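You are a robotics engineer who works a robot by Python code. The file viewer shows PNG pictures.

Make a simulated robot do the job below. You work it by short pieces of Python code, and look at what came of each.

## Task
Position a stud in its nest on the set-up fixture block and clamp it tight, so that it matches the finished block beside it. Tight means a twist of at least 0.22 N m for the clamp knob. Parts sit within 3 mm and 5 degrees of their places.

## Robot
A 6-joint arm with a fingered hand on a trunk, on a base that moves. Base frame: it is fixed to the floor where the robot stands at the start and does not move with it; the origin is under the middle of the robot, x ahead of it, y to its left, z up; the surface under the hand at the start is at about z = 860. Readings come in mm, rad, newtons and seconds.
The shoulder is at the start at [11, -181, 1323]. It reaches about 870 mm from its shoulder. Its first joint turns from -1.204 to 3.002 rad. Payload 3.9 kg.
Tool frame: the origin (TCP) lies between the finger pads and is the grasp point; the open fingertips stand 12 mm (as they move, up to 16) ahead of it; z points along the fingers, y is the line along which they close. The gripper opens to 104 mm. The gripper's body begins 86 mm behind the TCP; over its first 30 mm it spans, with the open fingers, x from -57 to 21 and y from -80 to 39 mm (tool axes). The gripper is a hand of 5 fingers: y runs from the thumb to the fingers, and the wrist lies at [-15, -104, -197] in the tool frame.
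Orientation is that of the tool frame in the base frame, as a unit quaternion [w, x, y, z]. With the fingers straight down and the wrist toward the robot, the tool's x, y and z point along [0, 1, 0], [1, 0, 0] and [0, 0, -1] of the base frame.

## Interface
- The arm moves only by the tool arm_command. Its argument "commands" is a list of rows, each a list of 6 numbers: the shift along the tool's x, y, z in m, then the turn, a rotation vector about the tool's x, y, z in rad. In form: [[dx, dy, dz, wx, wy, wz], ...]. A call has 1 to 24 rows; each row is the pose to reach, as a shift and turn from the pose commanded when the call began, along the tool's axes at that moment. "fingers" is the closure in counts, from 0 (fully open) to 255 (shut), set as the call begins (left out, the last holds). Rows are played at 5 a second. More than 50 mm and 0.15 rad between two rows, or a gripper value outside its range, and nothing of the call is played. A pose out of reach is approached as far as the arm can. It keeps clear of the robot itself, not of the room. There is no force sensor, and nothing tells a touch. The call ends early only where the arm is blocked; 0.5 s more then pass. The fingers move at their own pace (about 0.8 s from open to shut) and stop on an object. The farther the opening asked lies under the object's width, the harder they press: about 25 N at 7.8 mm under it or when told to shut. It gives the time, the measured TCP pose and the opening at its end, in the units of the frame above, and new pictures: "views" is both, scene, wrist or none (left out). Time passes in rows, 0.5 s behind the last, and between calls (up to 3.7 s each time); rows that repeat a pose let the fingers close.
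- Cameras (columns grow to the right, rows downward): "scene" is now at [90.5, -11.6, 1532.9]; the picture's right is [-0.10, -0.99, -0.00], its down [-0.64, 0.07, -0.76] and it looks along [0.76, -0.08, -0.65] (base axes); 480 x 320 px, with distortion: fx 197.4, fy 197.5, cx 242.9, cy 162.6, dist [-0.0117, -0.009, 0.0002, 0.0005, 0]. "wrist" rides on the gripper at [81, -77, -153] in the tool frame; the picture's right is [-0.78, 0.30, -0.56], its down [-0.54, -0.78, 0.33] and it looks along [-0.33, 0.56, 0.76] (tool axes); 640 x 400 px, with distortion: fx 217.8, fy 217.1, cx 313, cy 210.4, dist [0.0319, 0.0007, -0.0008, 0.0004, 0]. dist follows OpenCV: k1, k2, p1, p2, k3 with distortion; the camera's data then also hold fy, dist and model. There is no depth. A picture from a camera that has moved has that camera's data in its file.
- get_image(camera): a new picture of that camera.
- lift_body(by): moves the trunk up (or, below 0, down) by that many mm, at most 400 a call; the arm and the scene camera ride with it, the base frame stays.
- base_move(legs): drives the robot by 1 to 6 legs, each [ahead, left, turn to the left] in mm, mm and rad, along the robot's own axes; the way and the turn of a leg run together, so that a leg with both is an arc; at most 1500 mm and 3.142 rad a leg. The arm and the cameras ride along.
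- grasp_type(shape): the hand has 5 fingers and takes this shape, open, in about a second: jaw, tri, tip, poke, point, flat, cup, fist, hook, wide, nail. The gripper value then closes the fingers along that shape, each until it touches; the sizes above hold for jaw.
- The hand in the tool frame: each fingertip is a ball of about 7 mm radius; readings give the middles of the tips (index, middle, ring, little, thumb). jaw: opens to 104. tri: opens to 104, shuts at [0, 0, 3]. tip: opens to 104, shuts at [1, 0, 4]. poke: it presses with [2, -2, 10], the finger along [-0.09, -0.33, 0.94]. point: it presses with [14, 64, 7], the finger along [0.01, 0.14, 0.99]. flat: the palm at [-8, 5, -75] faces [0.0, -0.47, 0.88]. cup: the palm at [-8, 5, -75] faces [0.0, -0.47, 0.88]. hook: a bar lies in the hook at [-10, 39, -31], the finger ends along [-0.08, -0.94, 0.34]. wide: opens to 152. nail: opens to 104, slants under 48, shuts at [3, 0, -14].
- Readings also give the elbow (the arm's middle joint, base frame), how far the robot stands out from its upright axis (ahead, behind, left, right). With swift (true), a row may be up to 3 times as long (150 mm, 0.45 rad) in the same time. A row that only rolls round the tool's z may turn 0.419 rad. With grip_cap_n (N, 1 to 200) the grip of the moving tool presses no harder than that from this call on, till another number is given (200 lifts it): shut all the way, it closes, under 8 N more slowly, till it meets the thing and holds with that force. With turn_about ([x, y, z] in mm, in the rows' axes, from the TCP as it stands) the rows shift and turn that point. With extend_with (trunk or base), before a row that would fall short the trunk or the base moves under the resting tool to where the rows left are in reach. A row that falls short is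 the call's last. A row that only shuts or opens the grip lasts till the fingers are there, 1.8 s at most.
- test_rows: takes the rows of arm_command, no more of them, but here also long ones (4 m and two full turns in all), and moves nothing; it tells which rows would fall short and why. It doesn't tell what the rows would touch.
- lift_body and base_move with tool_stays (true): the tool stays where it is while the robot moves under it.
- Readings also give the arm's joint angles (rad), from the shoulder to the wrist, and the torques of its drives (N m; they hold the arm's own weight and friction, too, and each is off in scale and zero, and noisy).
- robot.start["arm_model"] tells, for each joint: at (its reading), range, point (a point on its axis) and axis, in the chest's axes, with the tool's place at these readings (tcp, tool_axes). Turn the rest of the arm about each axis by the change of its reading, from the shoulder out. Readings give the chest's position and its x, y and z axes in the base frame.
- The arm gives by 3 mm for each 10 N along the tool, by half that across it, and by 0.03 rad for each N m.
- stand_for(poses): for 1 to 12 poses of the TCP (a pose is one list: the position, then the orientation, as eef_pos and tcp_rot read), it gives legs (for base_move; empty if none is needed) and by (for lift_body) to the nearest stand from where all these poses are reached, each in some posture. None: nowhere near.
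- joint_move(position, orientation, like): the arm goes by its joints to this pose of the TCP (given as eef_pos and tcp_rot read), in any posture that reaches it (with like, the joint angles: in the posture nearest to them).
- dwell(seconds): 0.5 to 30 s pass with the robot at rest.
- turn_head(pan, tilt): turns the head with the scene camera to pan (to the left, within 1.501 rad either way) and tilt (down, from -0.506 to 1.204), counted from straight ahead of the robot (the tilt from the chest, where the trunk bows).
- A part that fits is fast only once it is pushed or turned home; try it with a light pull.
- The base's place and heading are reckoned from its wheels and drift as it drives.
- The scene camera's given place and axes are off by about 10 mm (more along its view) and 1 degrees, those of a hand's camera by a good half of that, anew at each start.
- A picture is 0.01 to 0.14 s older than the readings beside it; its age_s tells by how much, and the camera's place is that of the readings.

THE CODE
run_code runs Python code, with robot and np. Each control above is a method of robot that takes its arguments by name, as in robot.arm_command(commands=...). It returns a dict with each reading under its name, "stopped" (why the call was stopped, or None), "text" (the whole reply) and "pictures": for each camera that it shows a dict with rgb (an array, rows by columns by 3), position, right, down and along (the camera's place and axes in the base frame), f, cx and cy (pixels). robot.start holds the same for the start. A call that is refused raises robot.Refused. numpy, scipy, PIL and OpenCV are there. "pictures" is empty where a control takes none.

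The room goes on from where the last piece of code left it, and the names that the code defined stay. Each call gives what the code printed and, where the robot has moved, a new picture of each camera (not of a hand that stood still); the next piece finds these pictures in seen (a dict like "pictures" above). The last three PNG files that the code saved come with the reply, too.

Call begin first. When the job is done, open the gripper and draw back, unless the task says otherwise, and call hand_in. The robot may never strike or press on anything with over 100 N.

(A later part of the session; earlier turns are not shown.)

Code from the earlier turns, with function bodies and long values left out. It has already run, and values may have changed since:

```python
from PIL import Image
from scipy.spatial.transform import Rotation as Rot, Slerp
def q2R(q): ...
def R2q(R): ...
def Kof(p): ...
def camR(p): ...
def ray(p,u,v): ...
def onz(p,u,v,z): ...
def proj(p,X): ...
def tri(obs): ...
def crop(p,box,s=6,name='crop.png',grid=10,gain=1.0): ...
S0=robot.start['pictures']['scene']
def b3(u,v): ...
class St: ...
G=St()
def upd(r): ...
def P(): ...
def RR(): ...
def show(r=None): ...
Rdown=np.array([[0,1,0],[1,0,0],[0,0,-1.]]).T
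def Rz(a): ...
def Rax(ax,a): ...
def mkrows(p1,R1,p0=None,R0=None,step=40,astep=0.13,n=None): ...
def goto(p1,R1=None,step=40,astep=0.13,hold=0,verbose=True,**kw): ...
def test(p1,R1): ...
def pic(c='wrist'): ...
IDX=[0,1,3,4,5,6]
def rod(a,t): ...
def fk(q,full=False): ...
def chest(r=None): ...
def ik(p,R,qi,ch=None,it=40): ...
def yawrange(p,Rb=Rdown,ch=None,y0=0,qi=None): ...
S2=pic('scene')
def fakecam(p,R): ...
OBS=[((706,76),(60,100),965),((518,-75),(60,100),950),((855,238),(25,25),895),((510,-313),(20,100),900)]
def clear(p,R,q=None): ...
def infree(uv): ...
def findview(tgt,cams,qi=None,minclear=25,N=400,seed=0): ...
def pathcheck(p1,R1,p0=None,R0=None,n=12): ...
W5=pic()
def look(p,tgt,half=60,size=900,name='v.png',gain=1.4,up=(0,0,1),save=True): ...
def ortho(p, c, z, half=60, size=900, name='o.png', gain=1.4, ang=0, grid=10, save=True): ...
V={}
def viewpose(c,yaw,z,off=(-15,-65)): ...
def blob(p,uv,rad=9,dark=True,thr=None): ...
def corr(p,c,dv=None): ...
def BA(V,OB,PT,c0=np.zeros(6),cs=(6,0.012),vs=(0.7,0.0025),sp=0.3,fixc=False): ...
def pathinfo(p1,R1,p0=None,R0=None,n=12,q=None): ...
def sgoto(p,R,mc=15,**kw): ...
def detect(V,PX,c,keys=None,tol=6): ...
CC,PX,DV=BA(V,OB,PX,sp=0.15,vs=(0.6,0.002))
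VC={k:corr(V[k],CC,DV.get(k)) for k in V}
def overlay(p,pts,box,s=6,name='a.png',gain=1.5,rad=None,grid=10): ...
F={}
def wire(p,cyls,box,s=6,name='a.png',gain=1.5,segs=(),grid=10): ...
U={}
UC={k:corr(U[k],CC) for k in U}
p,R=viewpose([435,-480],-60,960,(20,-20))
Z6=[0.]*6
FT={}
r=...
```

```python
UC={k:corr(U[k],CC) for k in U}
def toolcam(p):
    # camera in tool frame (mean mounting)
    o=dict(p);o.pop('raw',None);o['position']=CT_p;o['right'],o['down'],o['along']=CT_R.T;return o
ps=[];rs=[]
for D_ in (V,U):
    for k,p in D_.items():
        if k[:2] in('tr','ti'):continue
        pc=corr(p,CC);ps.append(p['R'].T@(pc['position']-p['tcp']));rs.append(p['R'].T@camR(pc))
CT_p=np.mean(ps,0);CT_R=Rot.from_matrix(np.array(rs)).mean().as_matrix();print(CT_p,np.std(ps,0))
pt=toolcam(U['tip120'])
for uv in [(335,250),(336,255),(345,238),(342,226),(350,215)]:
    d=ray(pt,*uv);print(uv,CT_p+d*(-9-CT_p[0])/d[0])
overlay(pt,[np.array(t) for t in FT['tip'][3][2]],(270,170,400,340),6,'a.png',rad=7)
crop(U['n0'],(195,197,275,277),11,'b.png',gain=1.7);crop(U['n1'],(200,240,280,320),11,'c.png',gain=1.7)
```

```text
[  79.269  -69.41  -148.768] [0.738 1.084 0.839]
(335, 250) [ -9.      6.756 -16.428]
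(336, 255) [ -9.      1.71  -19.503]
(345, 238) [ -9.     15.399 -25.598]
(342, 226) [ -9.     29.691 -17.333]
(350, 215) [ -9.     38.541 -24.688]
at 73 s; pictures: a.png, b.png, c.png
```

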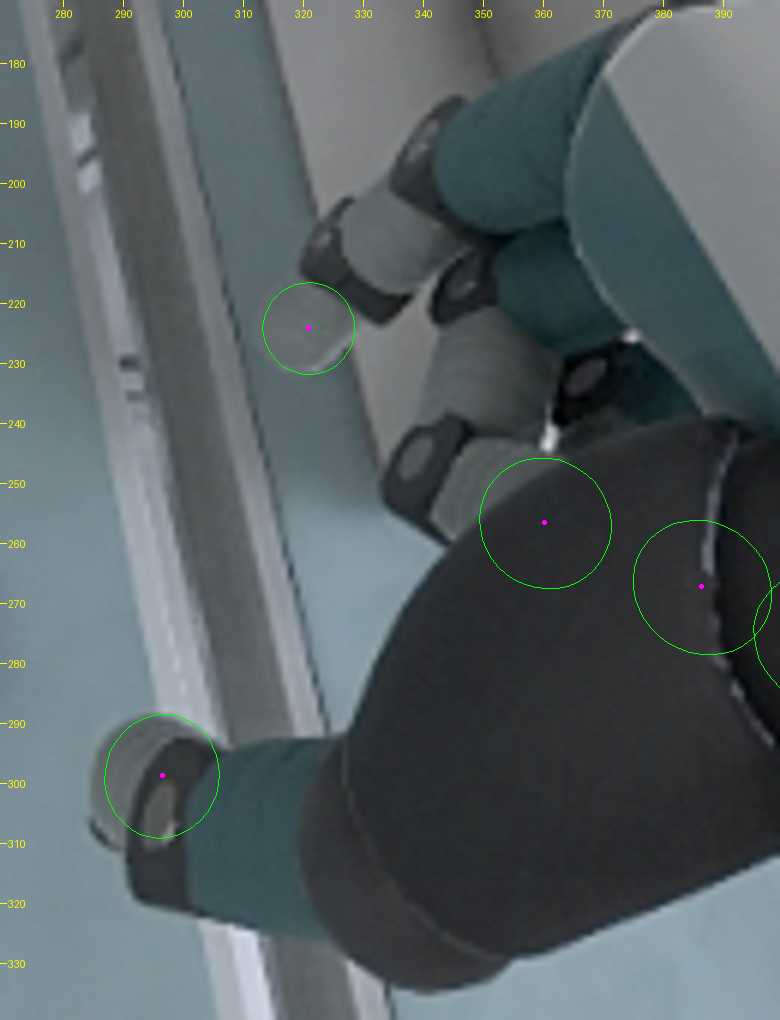

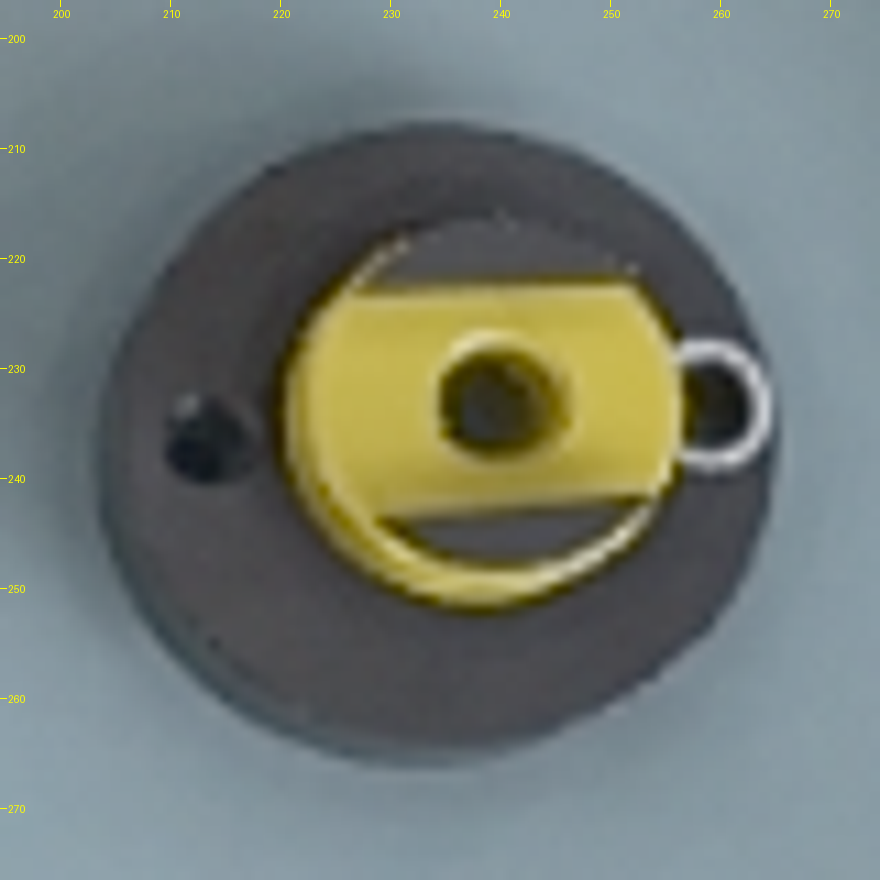

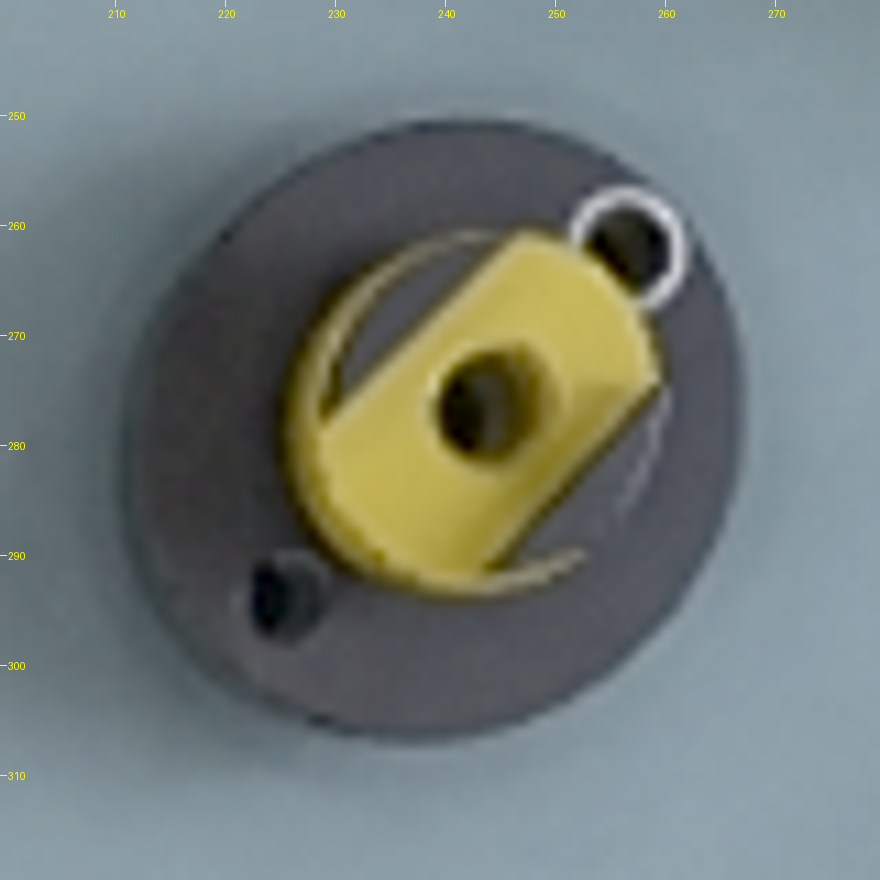

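```python
N={}
N['big'],e=tri([(UC['n0'],259.0,233.3),(UC['n1'],256.6,262.0)]);print(N['big'],e)
N['small'],e=tri([(UC['n0'],213.4,236.6),(UC['n1'],225.7,293.8)]);print(N['small'],e)
N['bore'],e=tri([(UC['n0'],240.0,232.6),(UC['n1'],244.6,276.0)]);print(N['bore'],e)
print(np.linalg.norm(N['big']-N['small']))
def nestcy(c,ang,h=11,R_=28,Rn=np.eye(3)):
    # c: bottom centre, ang: direction small->big
    c=np.array(c,float);u=Rn@Rz(ang)@[1,0,0];z=Rn[:,2]
    return [(c,R_,z),(c+h*z,R_,z),(c+h*z+21.4*u,6,z),(c+h*z-21.4*u,3.5,z),(c+h*z,16,z),(c+(h+7)*z,16,z),(c+(h+7)*z,5,z)]
c=(N['big']+N['small'])/2;d=N['big']-N['small'];ang=np.degrees(np.arctan2(d[1],d[0]));print(c,ang)
cy=nestcy(c-[0,0,11],ang)
wire(UC['n0'],cy,(195,197,275,277),10,'a.png');wire(UC['n1'],cy,(200,240,280,320),10,'b.png')
uv=proj(UC['r1'],c)[0];print(uv)
# master nest for heights
M={}
M['ring'],e=tri([(corr(W5,CC),90,262),(VC['w3'],199.7,195.6)]);print(M['ring'],e)
M['heelhole'],e=tri([(corr(W5,CC),182,383),(VC['w3'],267.7,260)]);print(M['heelhole'],e)
u=np.array([np.cos(np.radians(66.1)),np.sin(np.radians(66.1)),0])
cm=M['ring']-21.4*u
wire(corr(W5,CC),nestcy(cm-[0,0,11],66.1),(20,240,150,360),8,'c.png')
```

```text
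[ 442.293 -500.518  870.584] [[0.4, -0.0], [-0.3, 0.2]]
[ 433.962 -457.551  871.68 ] [[0.5, -0.0], [-0.3, 0.3]]
[ 438.15  -478.849  879.523] [[0.6, -0.0], [-0.4, 0.3]]
43.78161508047342
[ 438.127 -479.035  871.132] -79.02749020027353
[328.194 323.53 ]
[728.918 113.567 914.517] [[-0.0, -0.2], [0.1, 0.1]]
[688.927  24.095 950.09 ] [[-0.1, -0.3], [0.1, 0.1]]
at 73 s; pictures: a.png, b.png, c.png
```

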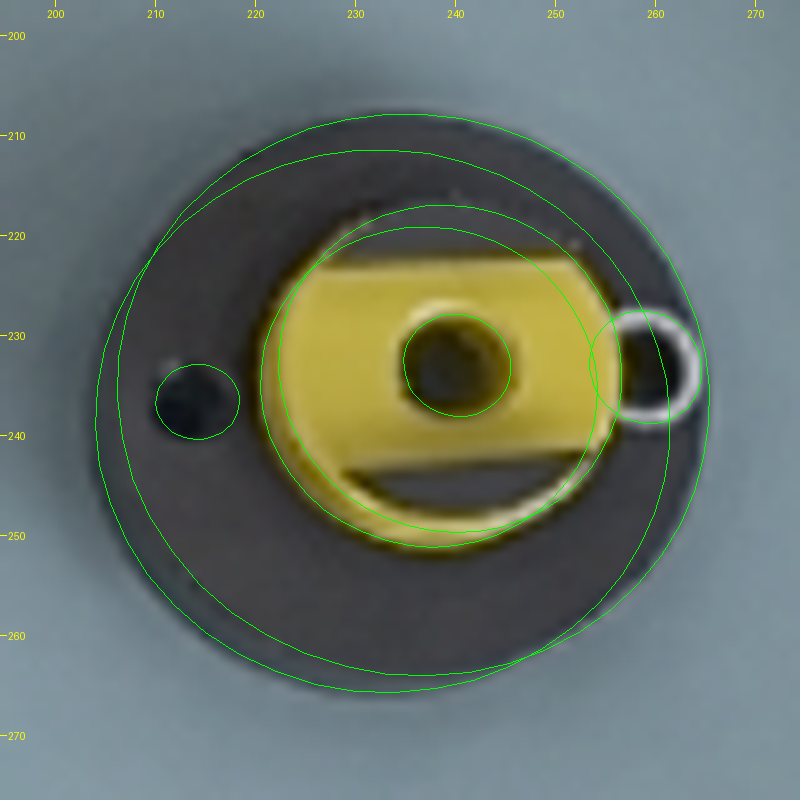

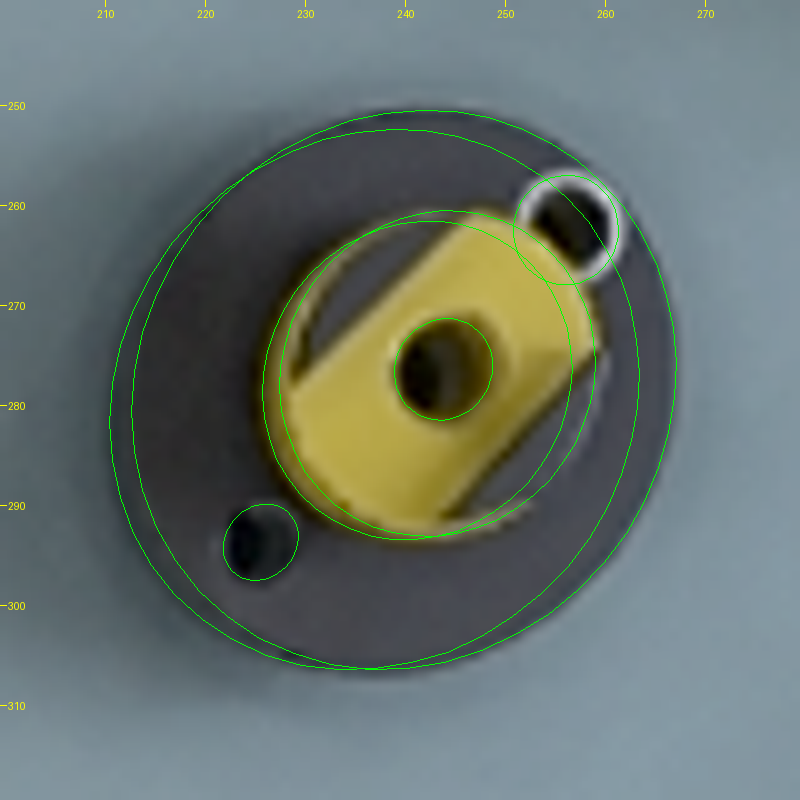

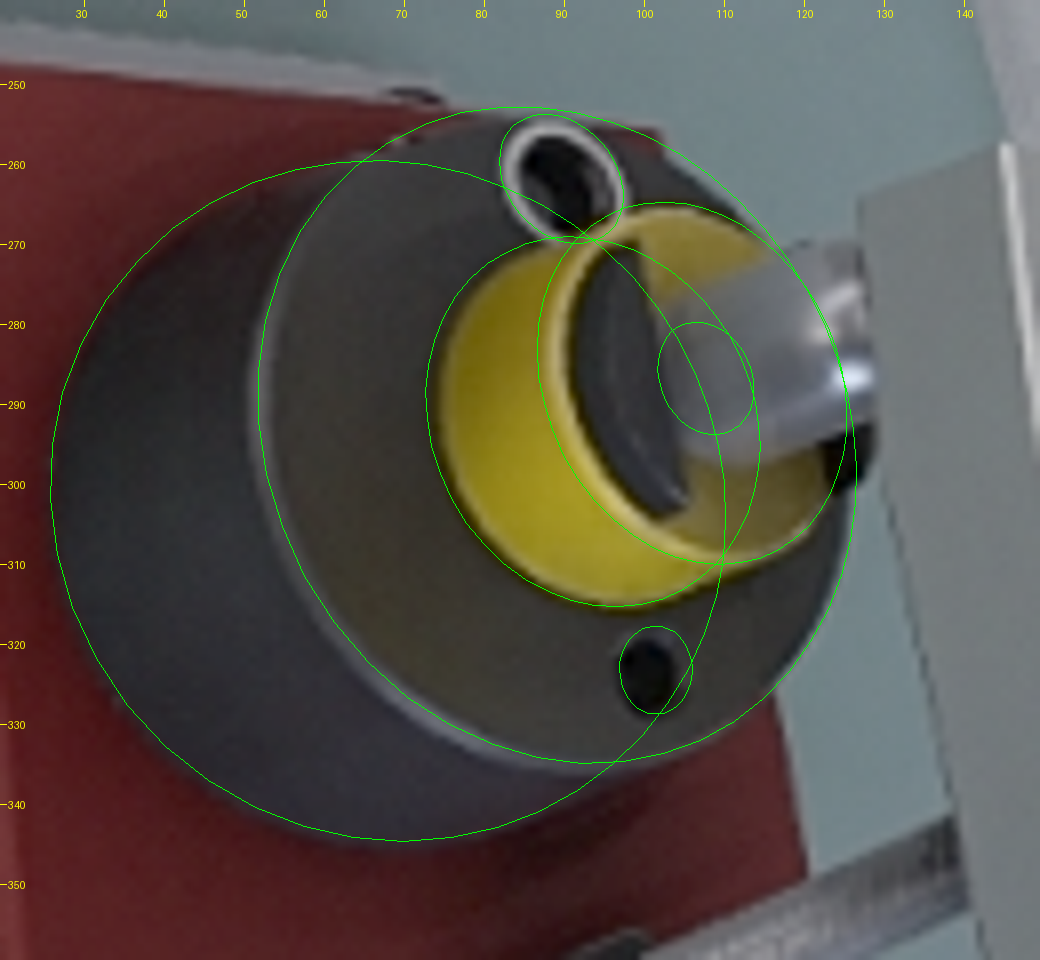

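```python
def Ry(y): return Rz(y)@Rdown
def fine(p,R,tol=0.9,**kw):
    r=goto(p,R,hold=1,verbose=False,**kw);return r
Nc=np.array([438.1,-479.0])
print(pathinfo([*Nc,900],Ry(-70)),pathinfo([*Nc,872],Ry(-70)))
goto([*Nc,910],Ry(-70),fingers=70,hold=2)
goto([*Nc,878],Ry(-70),step=12,hold=2)
A=pic();AC=corr(A,CC)
wire(AC,nestcy([*Nc,860],-79),(250,190,380,330),7,'a.png')
```

```text
(np.float64(26.0), np.float64(0.7110962883682548), array([ 0.206,  0.712,  0.   ,  1.329,  0.109, -1.296,  1.153])) (np.float64(-2.0), np.float64(0.7478956958235334), array([ 0.217,  0.667,  0.   ,  1.244,  0.064, -1.22 ,  1.152]))
t 74.5 pos [438.3, -478.3, 911.2] q [-0.001, 0.985, 0.173, -0.001] gap 74.5 stop None 
  J [0.188, 0.738, 0.0, 1.384, 0.134, -1.339, 1.166] T [6.79, 15.09, 0.49, 4.56, -1.1, 0.19, 0.13]
t 76.0 pos [438.5, -480.8, 881.9] q [-0.003, 0.985, 0.173, -0.002] gap 74.7 stop None 
  J [0.208, 0.693, 0.0, 1.286, 0.096, -1.255, 1.148] T [3.71, 9.84, -0.3, 2.66, -0.12, -0.12, -0.02]
at 76 s; pictures: scene, wrist, a.png
```

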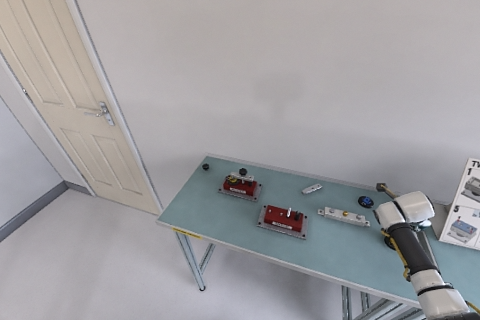

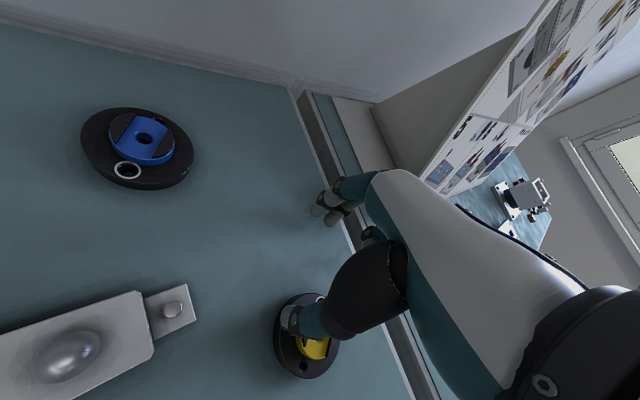

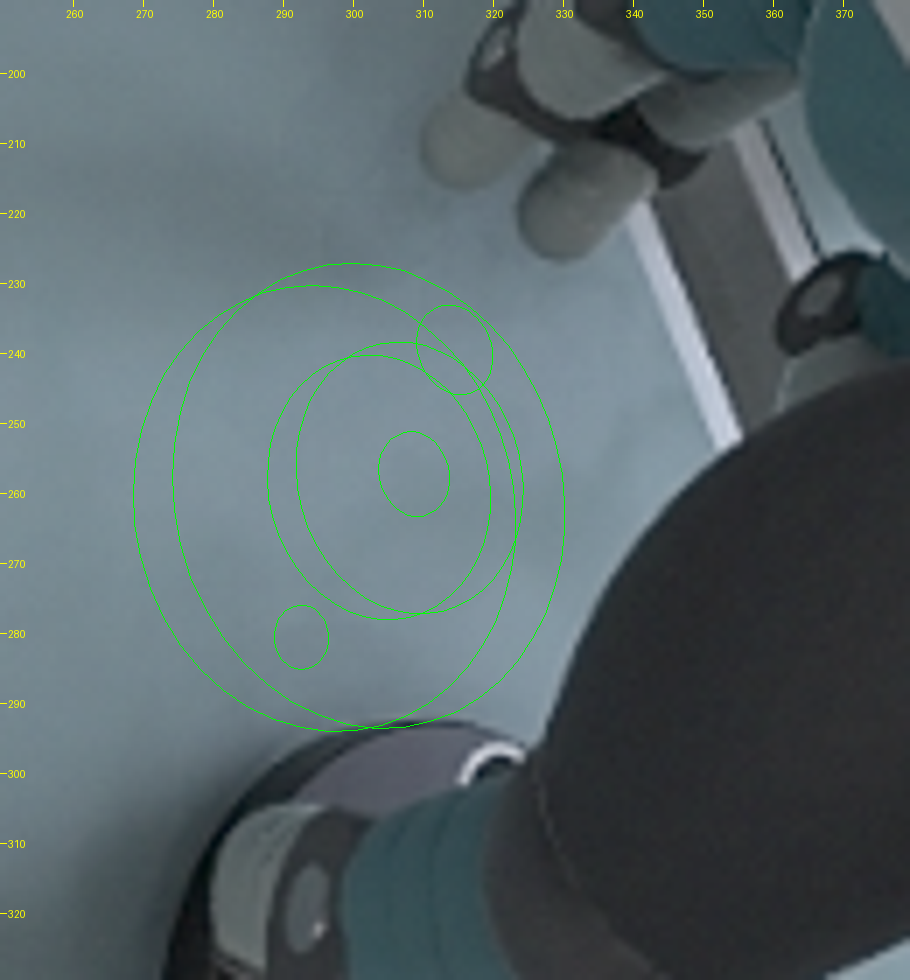

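```python
print(G.last['text'])
goto(P()+[0,0,45],step=15,hold=2)
B=pic();BC=corr(B,CC)
for nm,p in [('n0',UC['n0']),('n1',UC['n1']),('tri120',UC['tri120']),('A',AC),('B',BC)]:
    print(nm,p['tcp'],p['position'],p['along'])
I=[ortho(p,[470,-430],871,130,size=600,save=False,grid=20) for p in (UC['n0'],UC['tip200'],AC,BC)]
Image.fromarray(np.vstack([np.hstack([np.array(i) for i in I[:2]]),np.hstack([np.array(i) for i in I[2:]])])).save('a.png')
```

```text
clock: 76.0
eef_pos: [438.5, -480.8, 881.9]
tcp_rot: [-0.003, 0.985, 0.173, -0.002]
finger_gap: 74.7
shape: tri
fingertips: [[8.8, 44.9, 4.1], [-10.0, 43.5, 3.1], [-24.9, -6.7, -55.7], [-37.5, -7.1, -60.9], [-0.3, -45.7, 3.4]]
joint angles: [0.208, 0.693, 0.0, 1.286, 0.096, -1.255, 1.148]
joint torques: [3.71, 9.84, -0.3, 2.66, -0.12, -0.12, -0.02]
elbow: [105.9, -263.3, 1077.4]
joints allow a turn about the tool's z of: [1.047, -1.745]
trunk travel left (down, up): [-422.0, 35.0]
robot x, y, heading: [7.0, 126.2, 0.011]
stands out: [464.0, 305.0, 290.0, 687.0]
chest position: [-23.2, 123.6, 1319.2]
chest axes: [[0.9999, 0.0113, -0.0036], [-0.0113, 0.9999, 0.0028], [0.0037, -0.0028, 1.0]]
head pan, tilt: [-0.101, 0.696]
t 77.3 pos [439.2, -480.0, 920.8] q [0.002, 0.985, 0.174, -0.001] gap 74.6 stop None 
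  J [0.19, 0.757, 0.0, 1.407, 0.148, -1.36, 1.162] T [6.05, 15.38, -0.25, 4.03, -1.04, 0.13, 0.16]
n0 [ 409.7 -523.   933.2] [ 377.964 -422.736 1081.944] [ 0.37  -0.53  -0.763]
n1 [ 427.7 -506.9  961.9] [ 459.894 -407.821 1111.538] [-0.008 -0.645 -0.764]
tri120 [ 427.6 -506.9  962.2] [ 459.611 -407.621 1111.743] [-0.007 -0.646 -0.764]
A [ 438.5 -480.8  881.9] [ 488.791 -387.644 1031.821] [-0.126 -0.632 -0.765]
B [ 439.2 -480.   920.8] [ 489.075 -385.784 1069.992] [-0.128 -0.639 -0.758]
at 77 s; pictures: scene, wrist, a.png
```

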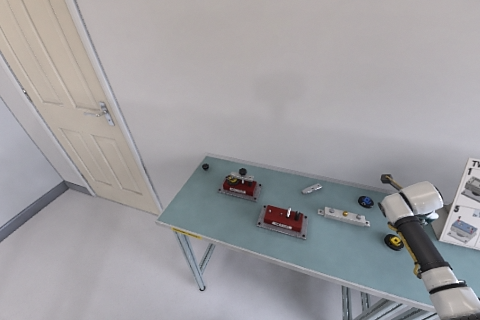

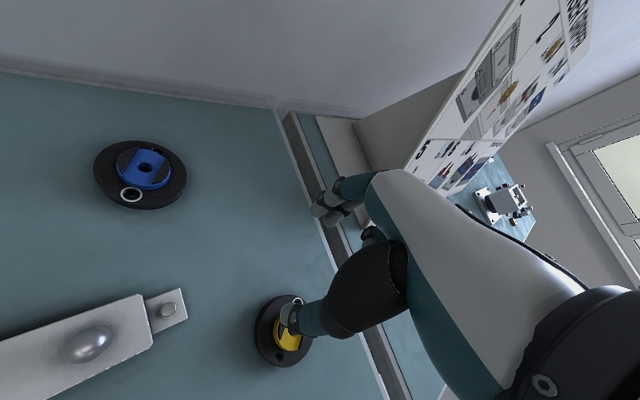

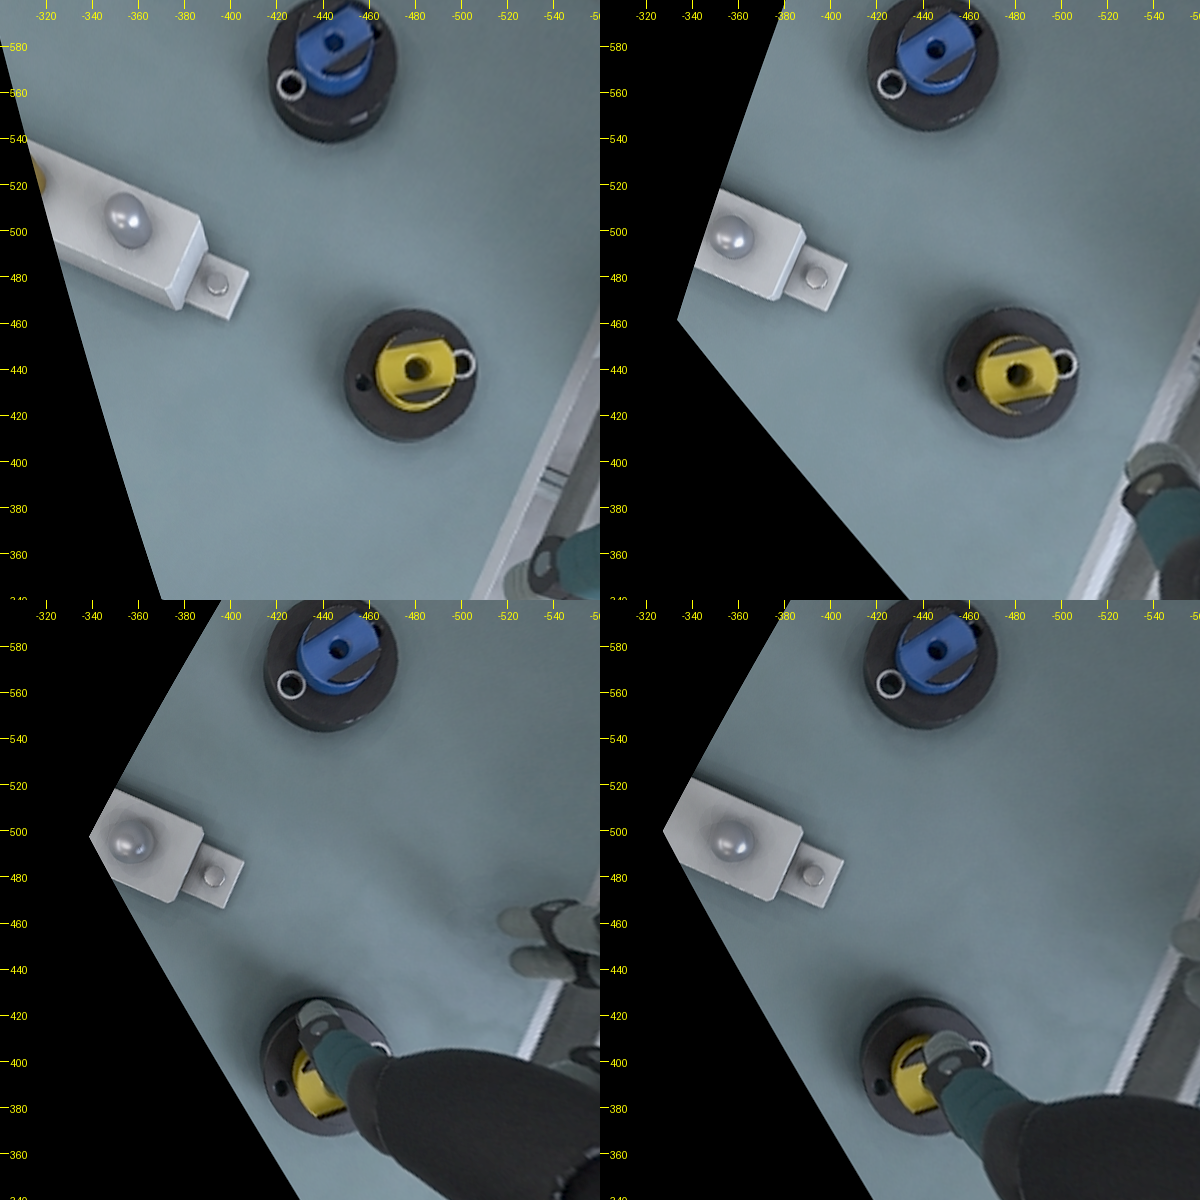

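```python
p,R=viewpose([396,-443],-70,925,(0,-30));goto(p,R,hold=2)
B=pic();BC=corr(B,CC)
ortho(BC,[396,-443],871.5,45,name='a.png')
```

```text
t 79.1 pos [367.4, -454.1, 926.3] q [0.0, 0.985, 0.173, -0.001] gap 74.6 stop None 
  J [-0.286, 1.072, 0.0, 1.789, 0.361, -1.342, 1.567] T [4.0, 14.9, 0.27, 2.52, -1.1, 0.05, 0.08]
at 79 s; pictures: scene, wrist, a.png
```

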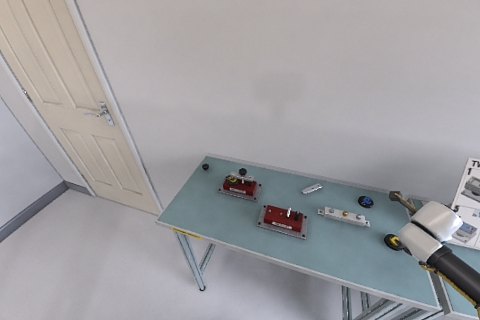

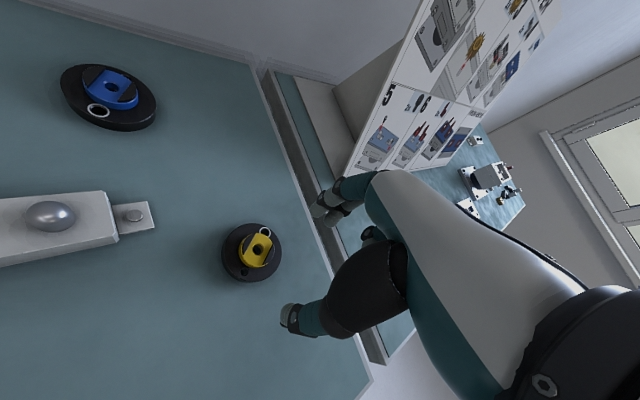

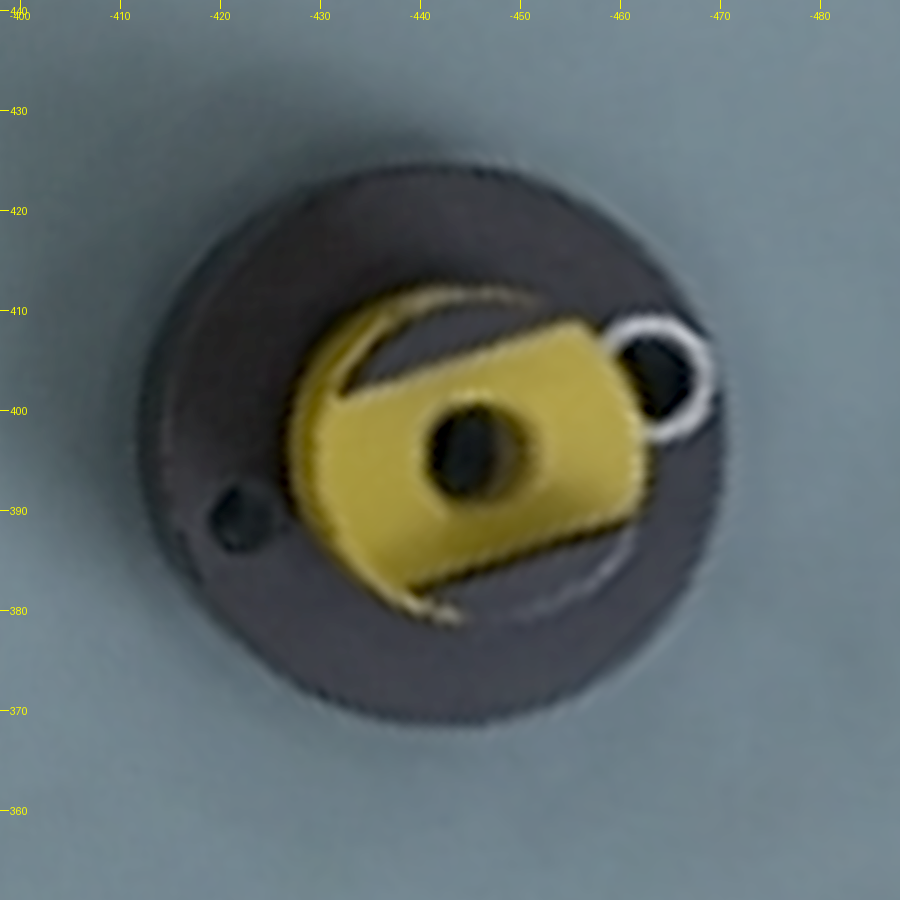

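```python
Nc=np.array([396.4,-442.8])
print(pathinfo([*Nc,872],Ry(-70)))
goto([*Nc,925],Ry(-70),verbose=False);goto([*Nc,898],Ry(-70),step=15,hold=2)
A=pic();AC=corr(A,CC)
wire(AC,nestcy([*Nc,860],-70.8),(240,190,370,330),7,'a.png')
```

```text
(np.float64(-2.0), np.float64(0.6446670760223732), array([-0.018,  0.723,  0.   ,  1.532,  0.101, -1.315,  1.305]))
t 80.8 pos [399.3, -444.1, 898.7] q [0.001, 0.985, 0.174, 0.004] gap 74.6 stop None 
  J [-0.044, 0.792, 0.0, 1.62, 0.162, -1.374, 1.339] T [5.67, 14.35, 0.16, 4.18, -1.13, 0.08, 0.15]
at 81 s; pictures: scene, wrist, a.png
```

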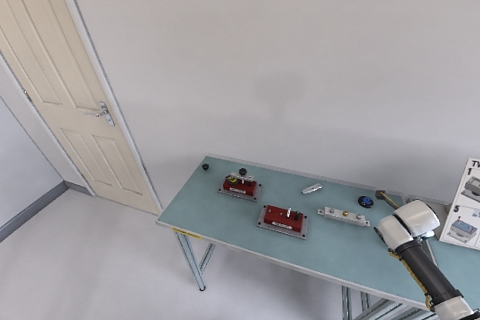

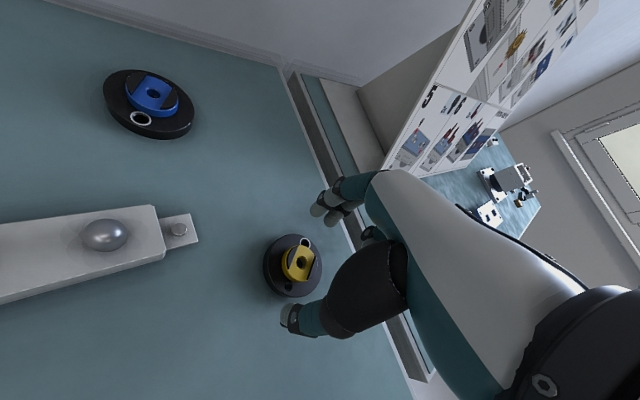

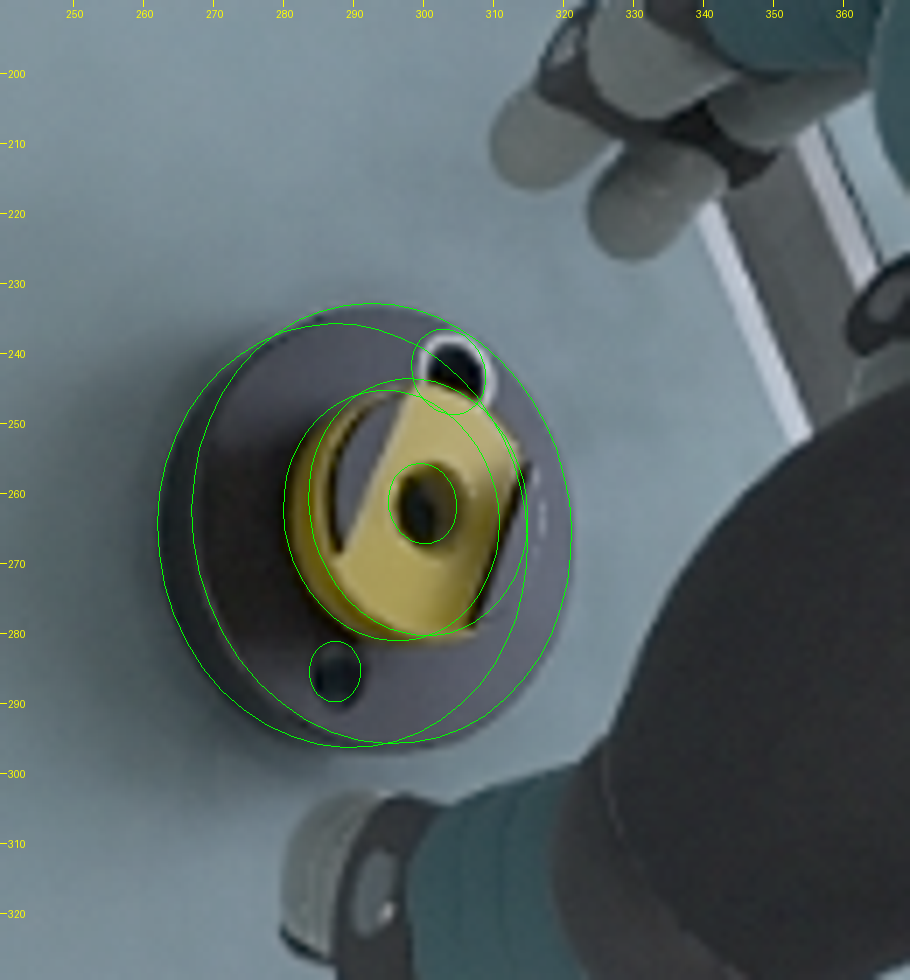

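```python
RAWT=np.mean([p['R'].T@(p['position']-p['tcp']) for p in list(V.values())],0)
RAWR=Rot.from_matrix(np.array([p['R'].T@camR(p) for p in V.values()])).mean().as_matrix()
def best(p):
    # fuse the TCP reading with the camera's reading
    p=p.get('raw',p)
    R=Rot.from_matrix(np.array([p['R'],camR(p)@RAWR.T])).mean().as_matrix()
    return (p['tcp']+p['position']-R@RAWT)/2,R
def camat(p,pos,R):
    o=dict(p);o['position']=pos+R@CT_p;o['right'],o['down'],o['along']=(R@CT_R).T;o['T']=pos;o['TR']=R;o['raw']=p.get('raw',p);return o
def snap():
    p=pic();pos,R=best(p);return camat(p,pos,R)
def sync():
    p=pic();G.cp,G.cR=best(p)
def resid():
    return np.round(P()-G.cp,1),np.round(Rot.from_matrix(RR()@G.cR.T).as_rotvec()*1000,0)
def mv(p=None,R=None,step=40,astep=0.13,hold=1,verbose=True,n=None,**kw):
    p=G.cp.copy() if p is None else np.array(p,float);R=G.cR.copy() if R is None else R
    while True:
        rows=mkrows(p,R,G.cp,G.cR,step=step,astep=astep,n=n)
        last=len(rows)+hold<=24
        rows=rows+[rows[-1]]*hold if last else rows[:22]
        r=upd(robot.arm_command(commands=rows,**kw));e=np.array(rows[-1])
        G.cp=G.cp+G.cR@e[:3]*1000;G.cR=G.cR@Rot.from_rotvec(e[3:]).as_matrix()
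        if r['stopped'] or 'out of reach' in r['text']:
            print(r['text']);sync();raise RuntimeError('stopped/short')
        if last:break
    if verbose: print('t',r['clock'],'cmd',G.cp,'res',*resid(),'gap',r['finger_gap'],'T',r['joint torques'])
    return r
def dz(d,**kw): return mv(G.cp+[0,0,d],**kw)
def grip(c,n=2,**kw):
    r=upd(robot.arm_command(commands=[Z6]*n,fingers=int(c),**kw));print('grip',r['finger_gap'],r['fingertips'][0],r['fingertips'][1],r['fingertips'][4],'res',*resid(),'T',r['joint torques']);return r
sync();print(G.cp)
mv([396.0,-442.8,880],Ry(-70),step=10)
mv([396.0,-442.8,875],step=5)
mv([396.0,-442.8,872.5],step=5)
```

```text
[ 398.279 -443.906  898.353]
t 81.6 cmd [ 396.  -442.8  880. ] res [ 1.2 -0.6 -0.7] [ 2.  0. -1.] gap 74.6 T [5.43, 14.24, 0.29, 4.09, -1.17, 0.18, 0.12]
t 82.2 cmd [ 396.  -442.8  875. ] res [-0.6 -0.3  0.4] [ 2.  0. -1.] gap 74.6 T [5.54, 14.35, 0.13, 3.96, -1.12, 0.2, 0.11]
t 82.6 cmd [ 396.  -442.8  872.5] res [ 0.5 -0.9  0.5] [ 2.  0. -1.] gap 74.6 T [6.25, 13.91, 0.04, 3.91, -1.21, 0.19, 0.07]
at 83 s; pictures: scene, wrist
```

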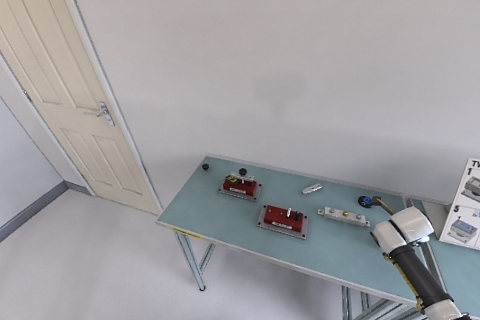

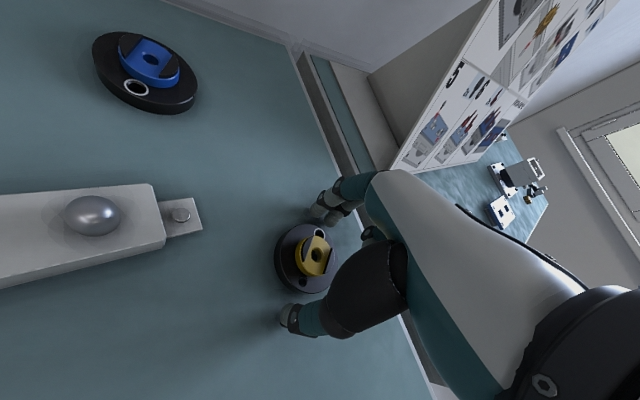

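```python
def torq(n=6):
    T=[]
    for i in range(n):
        r=upd(robot.arm_command(commands=[Z6]));T.append(r['joint torques'])
    return np.mean(T,0)
T0=torq(3);print(T0)
for i in range(5):
    dz(-1,verbose=False);T=torq(2);print(G.cp[2],*resid(),T-T0)
    if T[1]-T0[1]<-1.2:break
```

```text
[ 5.267 14.57  -0.02   4.06  -1.097  0.12   0.14 ]
871.5 [ 0.3 -1.3  0.9] [-2. -0.  1.] [-0.677 -1.565  0.28  -0.745  0.217  0.035  0.015]
at 85 s; pictures: scene, wrist
```

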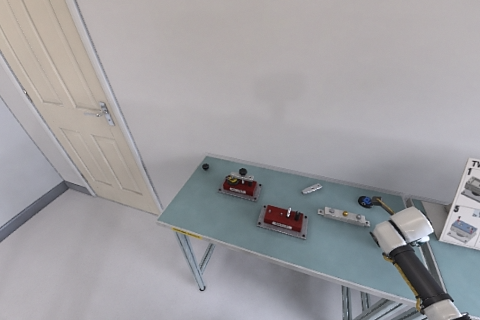

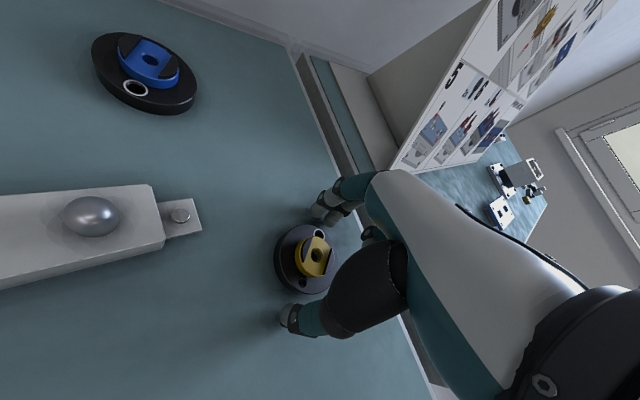

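```python
TS=np.array([0.3,0.3,0.2,0.06,0.06,0.035])
def jacT(q=None):
    q=np.array(G.last['joint angles'] if q is None else q);a,B,pts,axs=fk(q,True);cp,cR=chest()
    return np.hstack([np.cross(axs,(a-pts)/1000)@cR.T,axs@cR.T])
def force(dT,mz=False):
    # external force on the hand (base axes) from a change of the drives' torques
    J=jacT();A=J[:,[0,1,2,5]] if mz else J[:,:3]
    return -np.linalg.lstsq(A/TS[:,None],np.array(dT)[IDX]/TS,rcond=None)[0]
print(force(T-T0))
mv([396.0,-442.8,873],step=5)
grip(255,n=6,grip_cap_n=18)
A=snap()
dz(16,step=8);dz(25,step=12)
B=snap()
crop(A,(260,190,370,330),7,'a.png',gain=1.6);crop(B,(260,190,370,330),7,'b.png',gain=1.6)
```

```text
[-0.853  0.779  2.967]
t 85.4 cmd [ 396.  -442.8  873. ] res [ 0.2 -1.1 -0.5] [ 0.  0. -1.] gap 75.9 T [5.3, 14.09, 0.57, 4.13, -0.97, 0.05, 0.09]
grip 47.4 [8.7, 29.9, 4.2] [-8.6, 30.4, 3.5] [0.5, -34.9, 3.1] res [ 0.3 -0.5 -0.6] [ 2.  0. -1.] T [5.62, 13.69, 0.47, 4.34, -1.0, 0.15, 0.07]
t 88.5 cmd [ 396.  -442.8  889. ] res [ 0.  -1.8  0. ] [2. 0. 1.] gap 46.2 T [5.77, 16.07, -0.2, 4.19, -1.35, 0.24, 0.07]
t 89.5 cmd [ 396.  -442.8  914. ] res [ 0.1  0.1 -0.5] [ 2.  0. -1.] gap 46.2 T [6.32, 15.72, 0.54, 3.79, -1.5, 0.2, 0.08]
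at 89 s; pictures: scene, wrist, a.png, b.png
```

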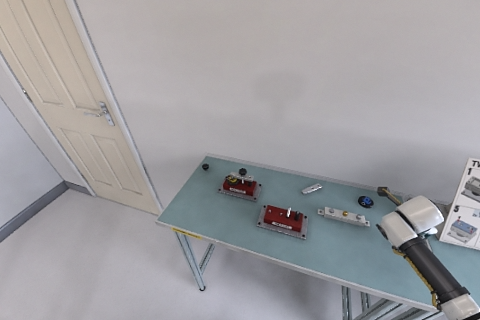

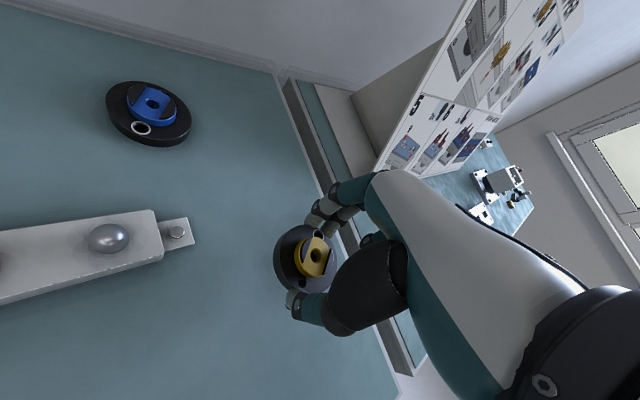

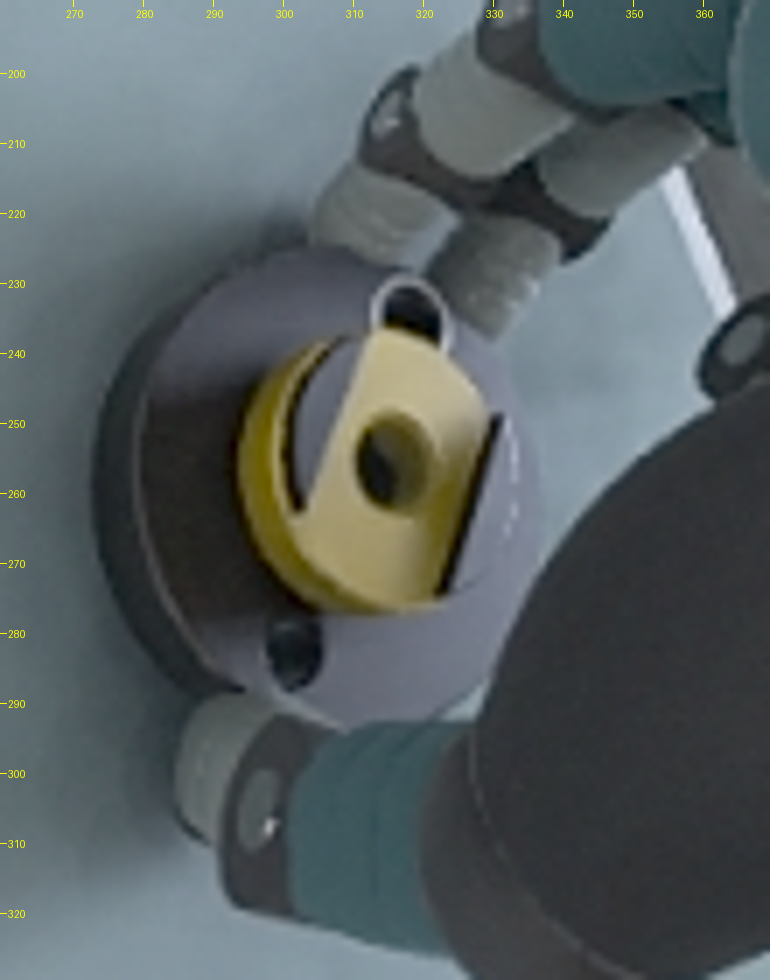

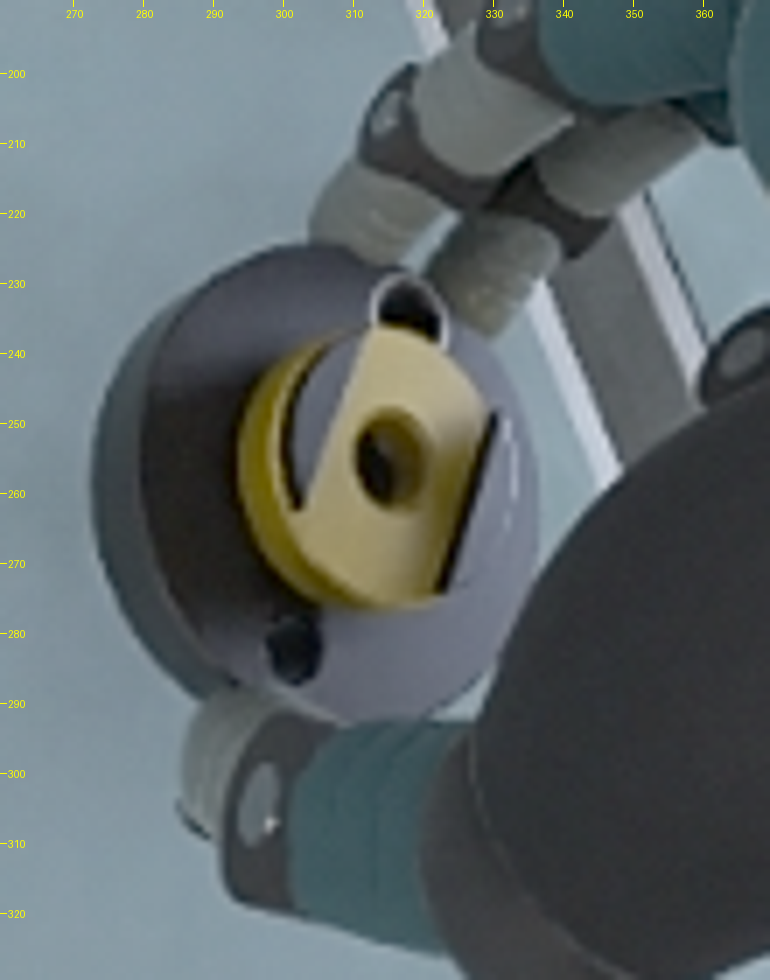

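```python
Pm=np.array([425,-290.])
print(pathinfo([*Pm,930],Ry(5)))
mv([396,-442.8,930],step=20)
mv([*Pm,930],Ry(5),step=25,astep=0.1)
mv([*Pm,880],step=15)
T0=torq(3)
for z in [875,874,873,872]:
    mv([*Pm,z],verbose=False);f=force(torq(2)-T0);print(z,f)
    if f[2]>1.2:break
A=snap();crop(A,(260,190,370,330),7,'a.png',gain=1.6)
```

```text
(np.float64(2.9427877347582125), np.float64(0.5554449481416446), array([-0.222,  0.983,  0.   ,  1.958,  0.764, -0.946,  0.302]))
t 90.0 cmd [ 396.  -442.8  930. ] res [1.6 1.  0.6] [0. 0. 1.] gap 46.2 T [5.53, 15.85, 0.28, 3.77, -1.36, 0.15, 0.11]
t 93.3 cmd [ 425. -290.  930.] res [ 0.1 -1.  -0.3] [-1.  1.  0.] gap 46.2 T [4.86, 14.51, 0.12, 3.97, -0.89, 0.77, 0.13]
t 94.5 cmd [ 425. -290.  880.] res [ 1.3 -1.6  0.1] [ 1.  1. -1.] gap 46.5 T [5.83, 13.38, -0.12, 4.86, -0.87, 0.67, 0.14]
875 [ 1.117 -0.178 -1.317]
874 [-0.009 -0.415 -0.065]
873 [-0.237 -0.357  0.515]
872 [ 1.6   -0.438  1.101]
at 100 s; pictures: scene, wrist, a.png
```

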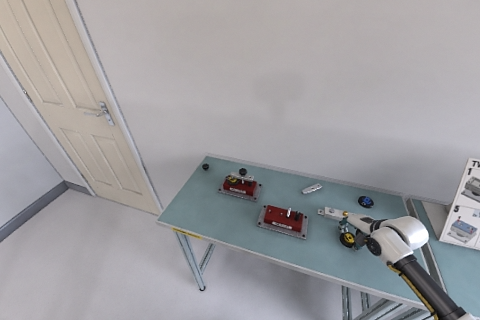

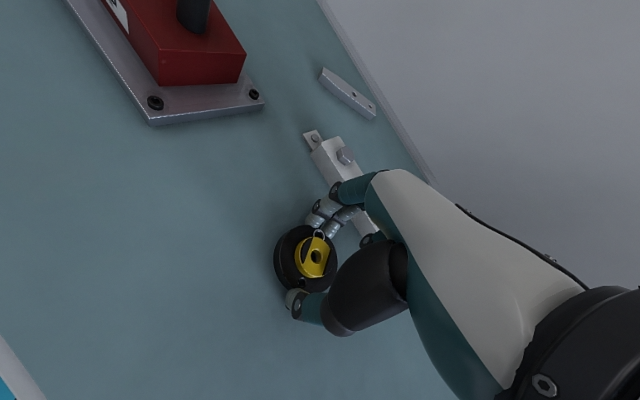

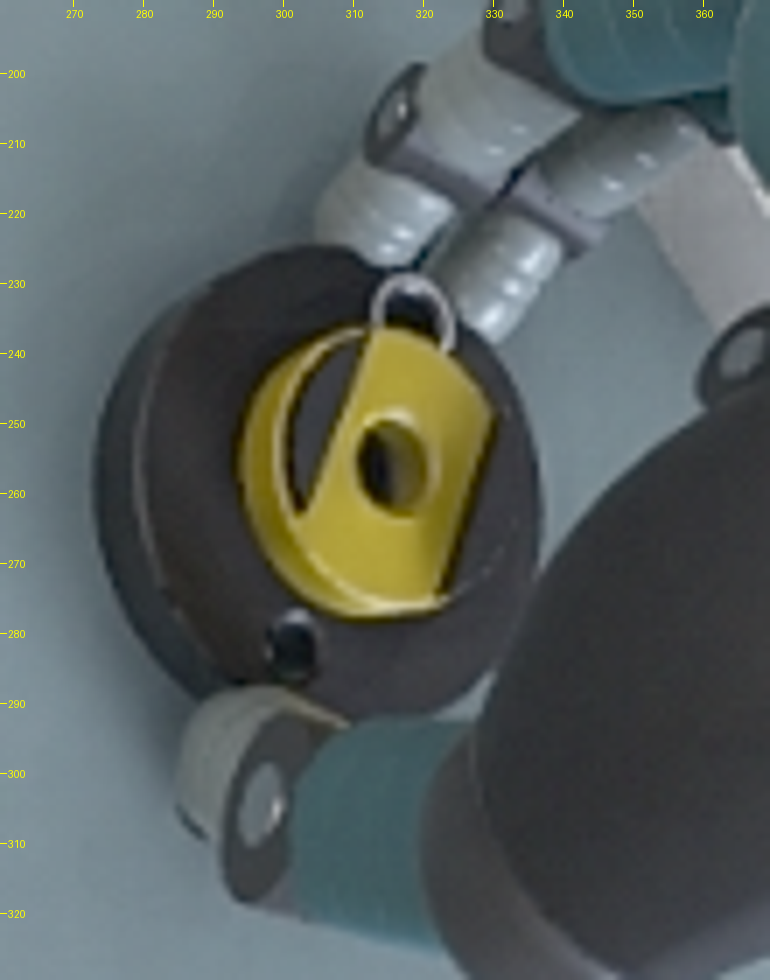

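```python
grip(70,n=4)
mv([*Pm,900],step=14)
print(pathinfo([*Pm,900],Ry(-60)))
mv([*Pm,900],Ry(-60),astep=0.14)
A=snap();ortho(A,Pm,871.5,45,name='a.png')
```

```text
grip 75.9 [8.8, 45.0, 4.7] [-8.9, 45.1, 3.5] [0.2, -44.8, 3.6] res [-0.3  0.6  0.9] [-1.  1. -1.] T [4.09, 13.13, -0.16, 4.33, -0.61, 0.42, 0.13]
t 102.9 cmd [ 425. -290.  900.] res [0.1 0.4 0.2] [-1.  1. -1.] gap 76.0 T [4.23, 13.67, 0.19, 3.81, -0.7, 0.64, 0.07]
(np.float64(-3.541515863716377), np.float64(0.47126825747791723), array([ 0.057,  0.359,  0.   ,  1.795, -0.209, -1.536,  1.07 ]))
t 105.2 cmd [ 425. -290.  900.] res [ 0.8 -0.9  0.8] [ 4. -1. -2.] gap 76.0 T [6.58, 7.71, -0.09, 4.96, -1.06, 0.16, 0.11]
at 105 s; pictures: scene, wrist, a.png
```

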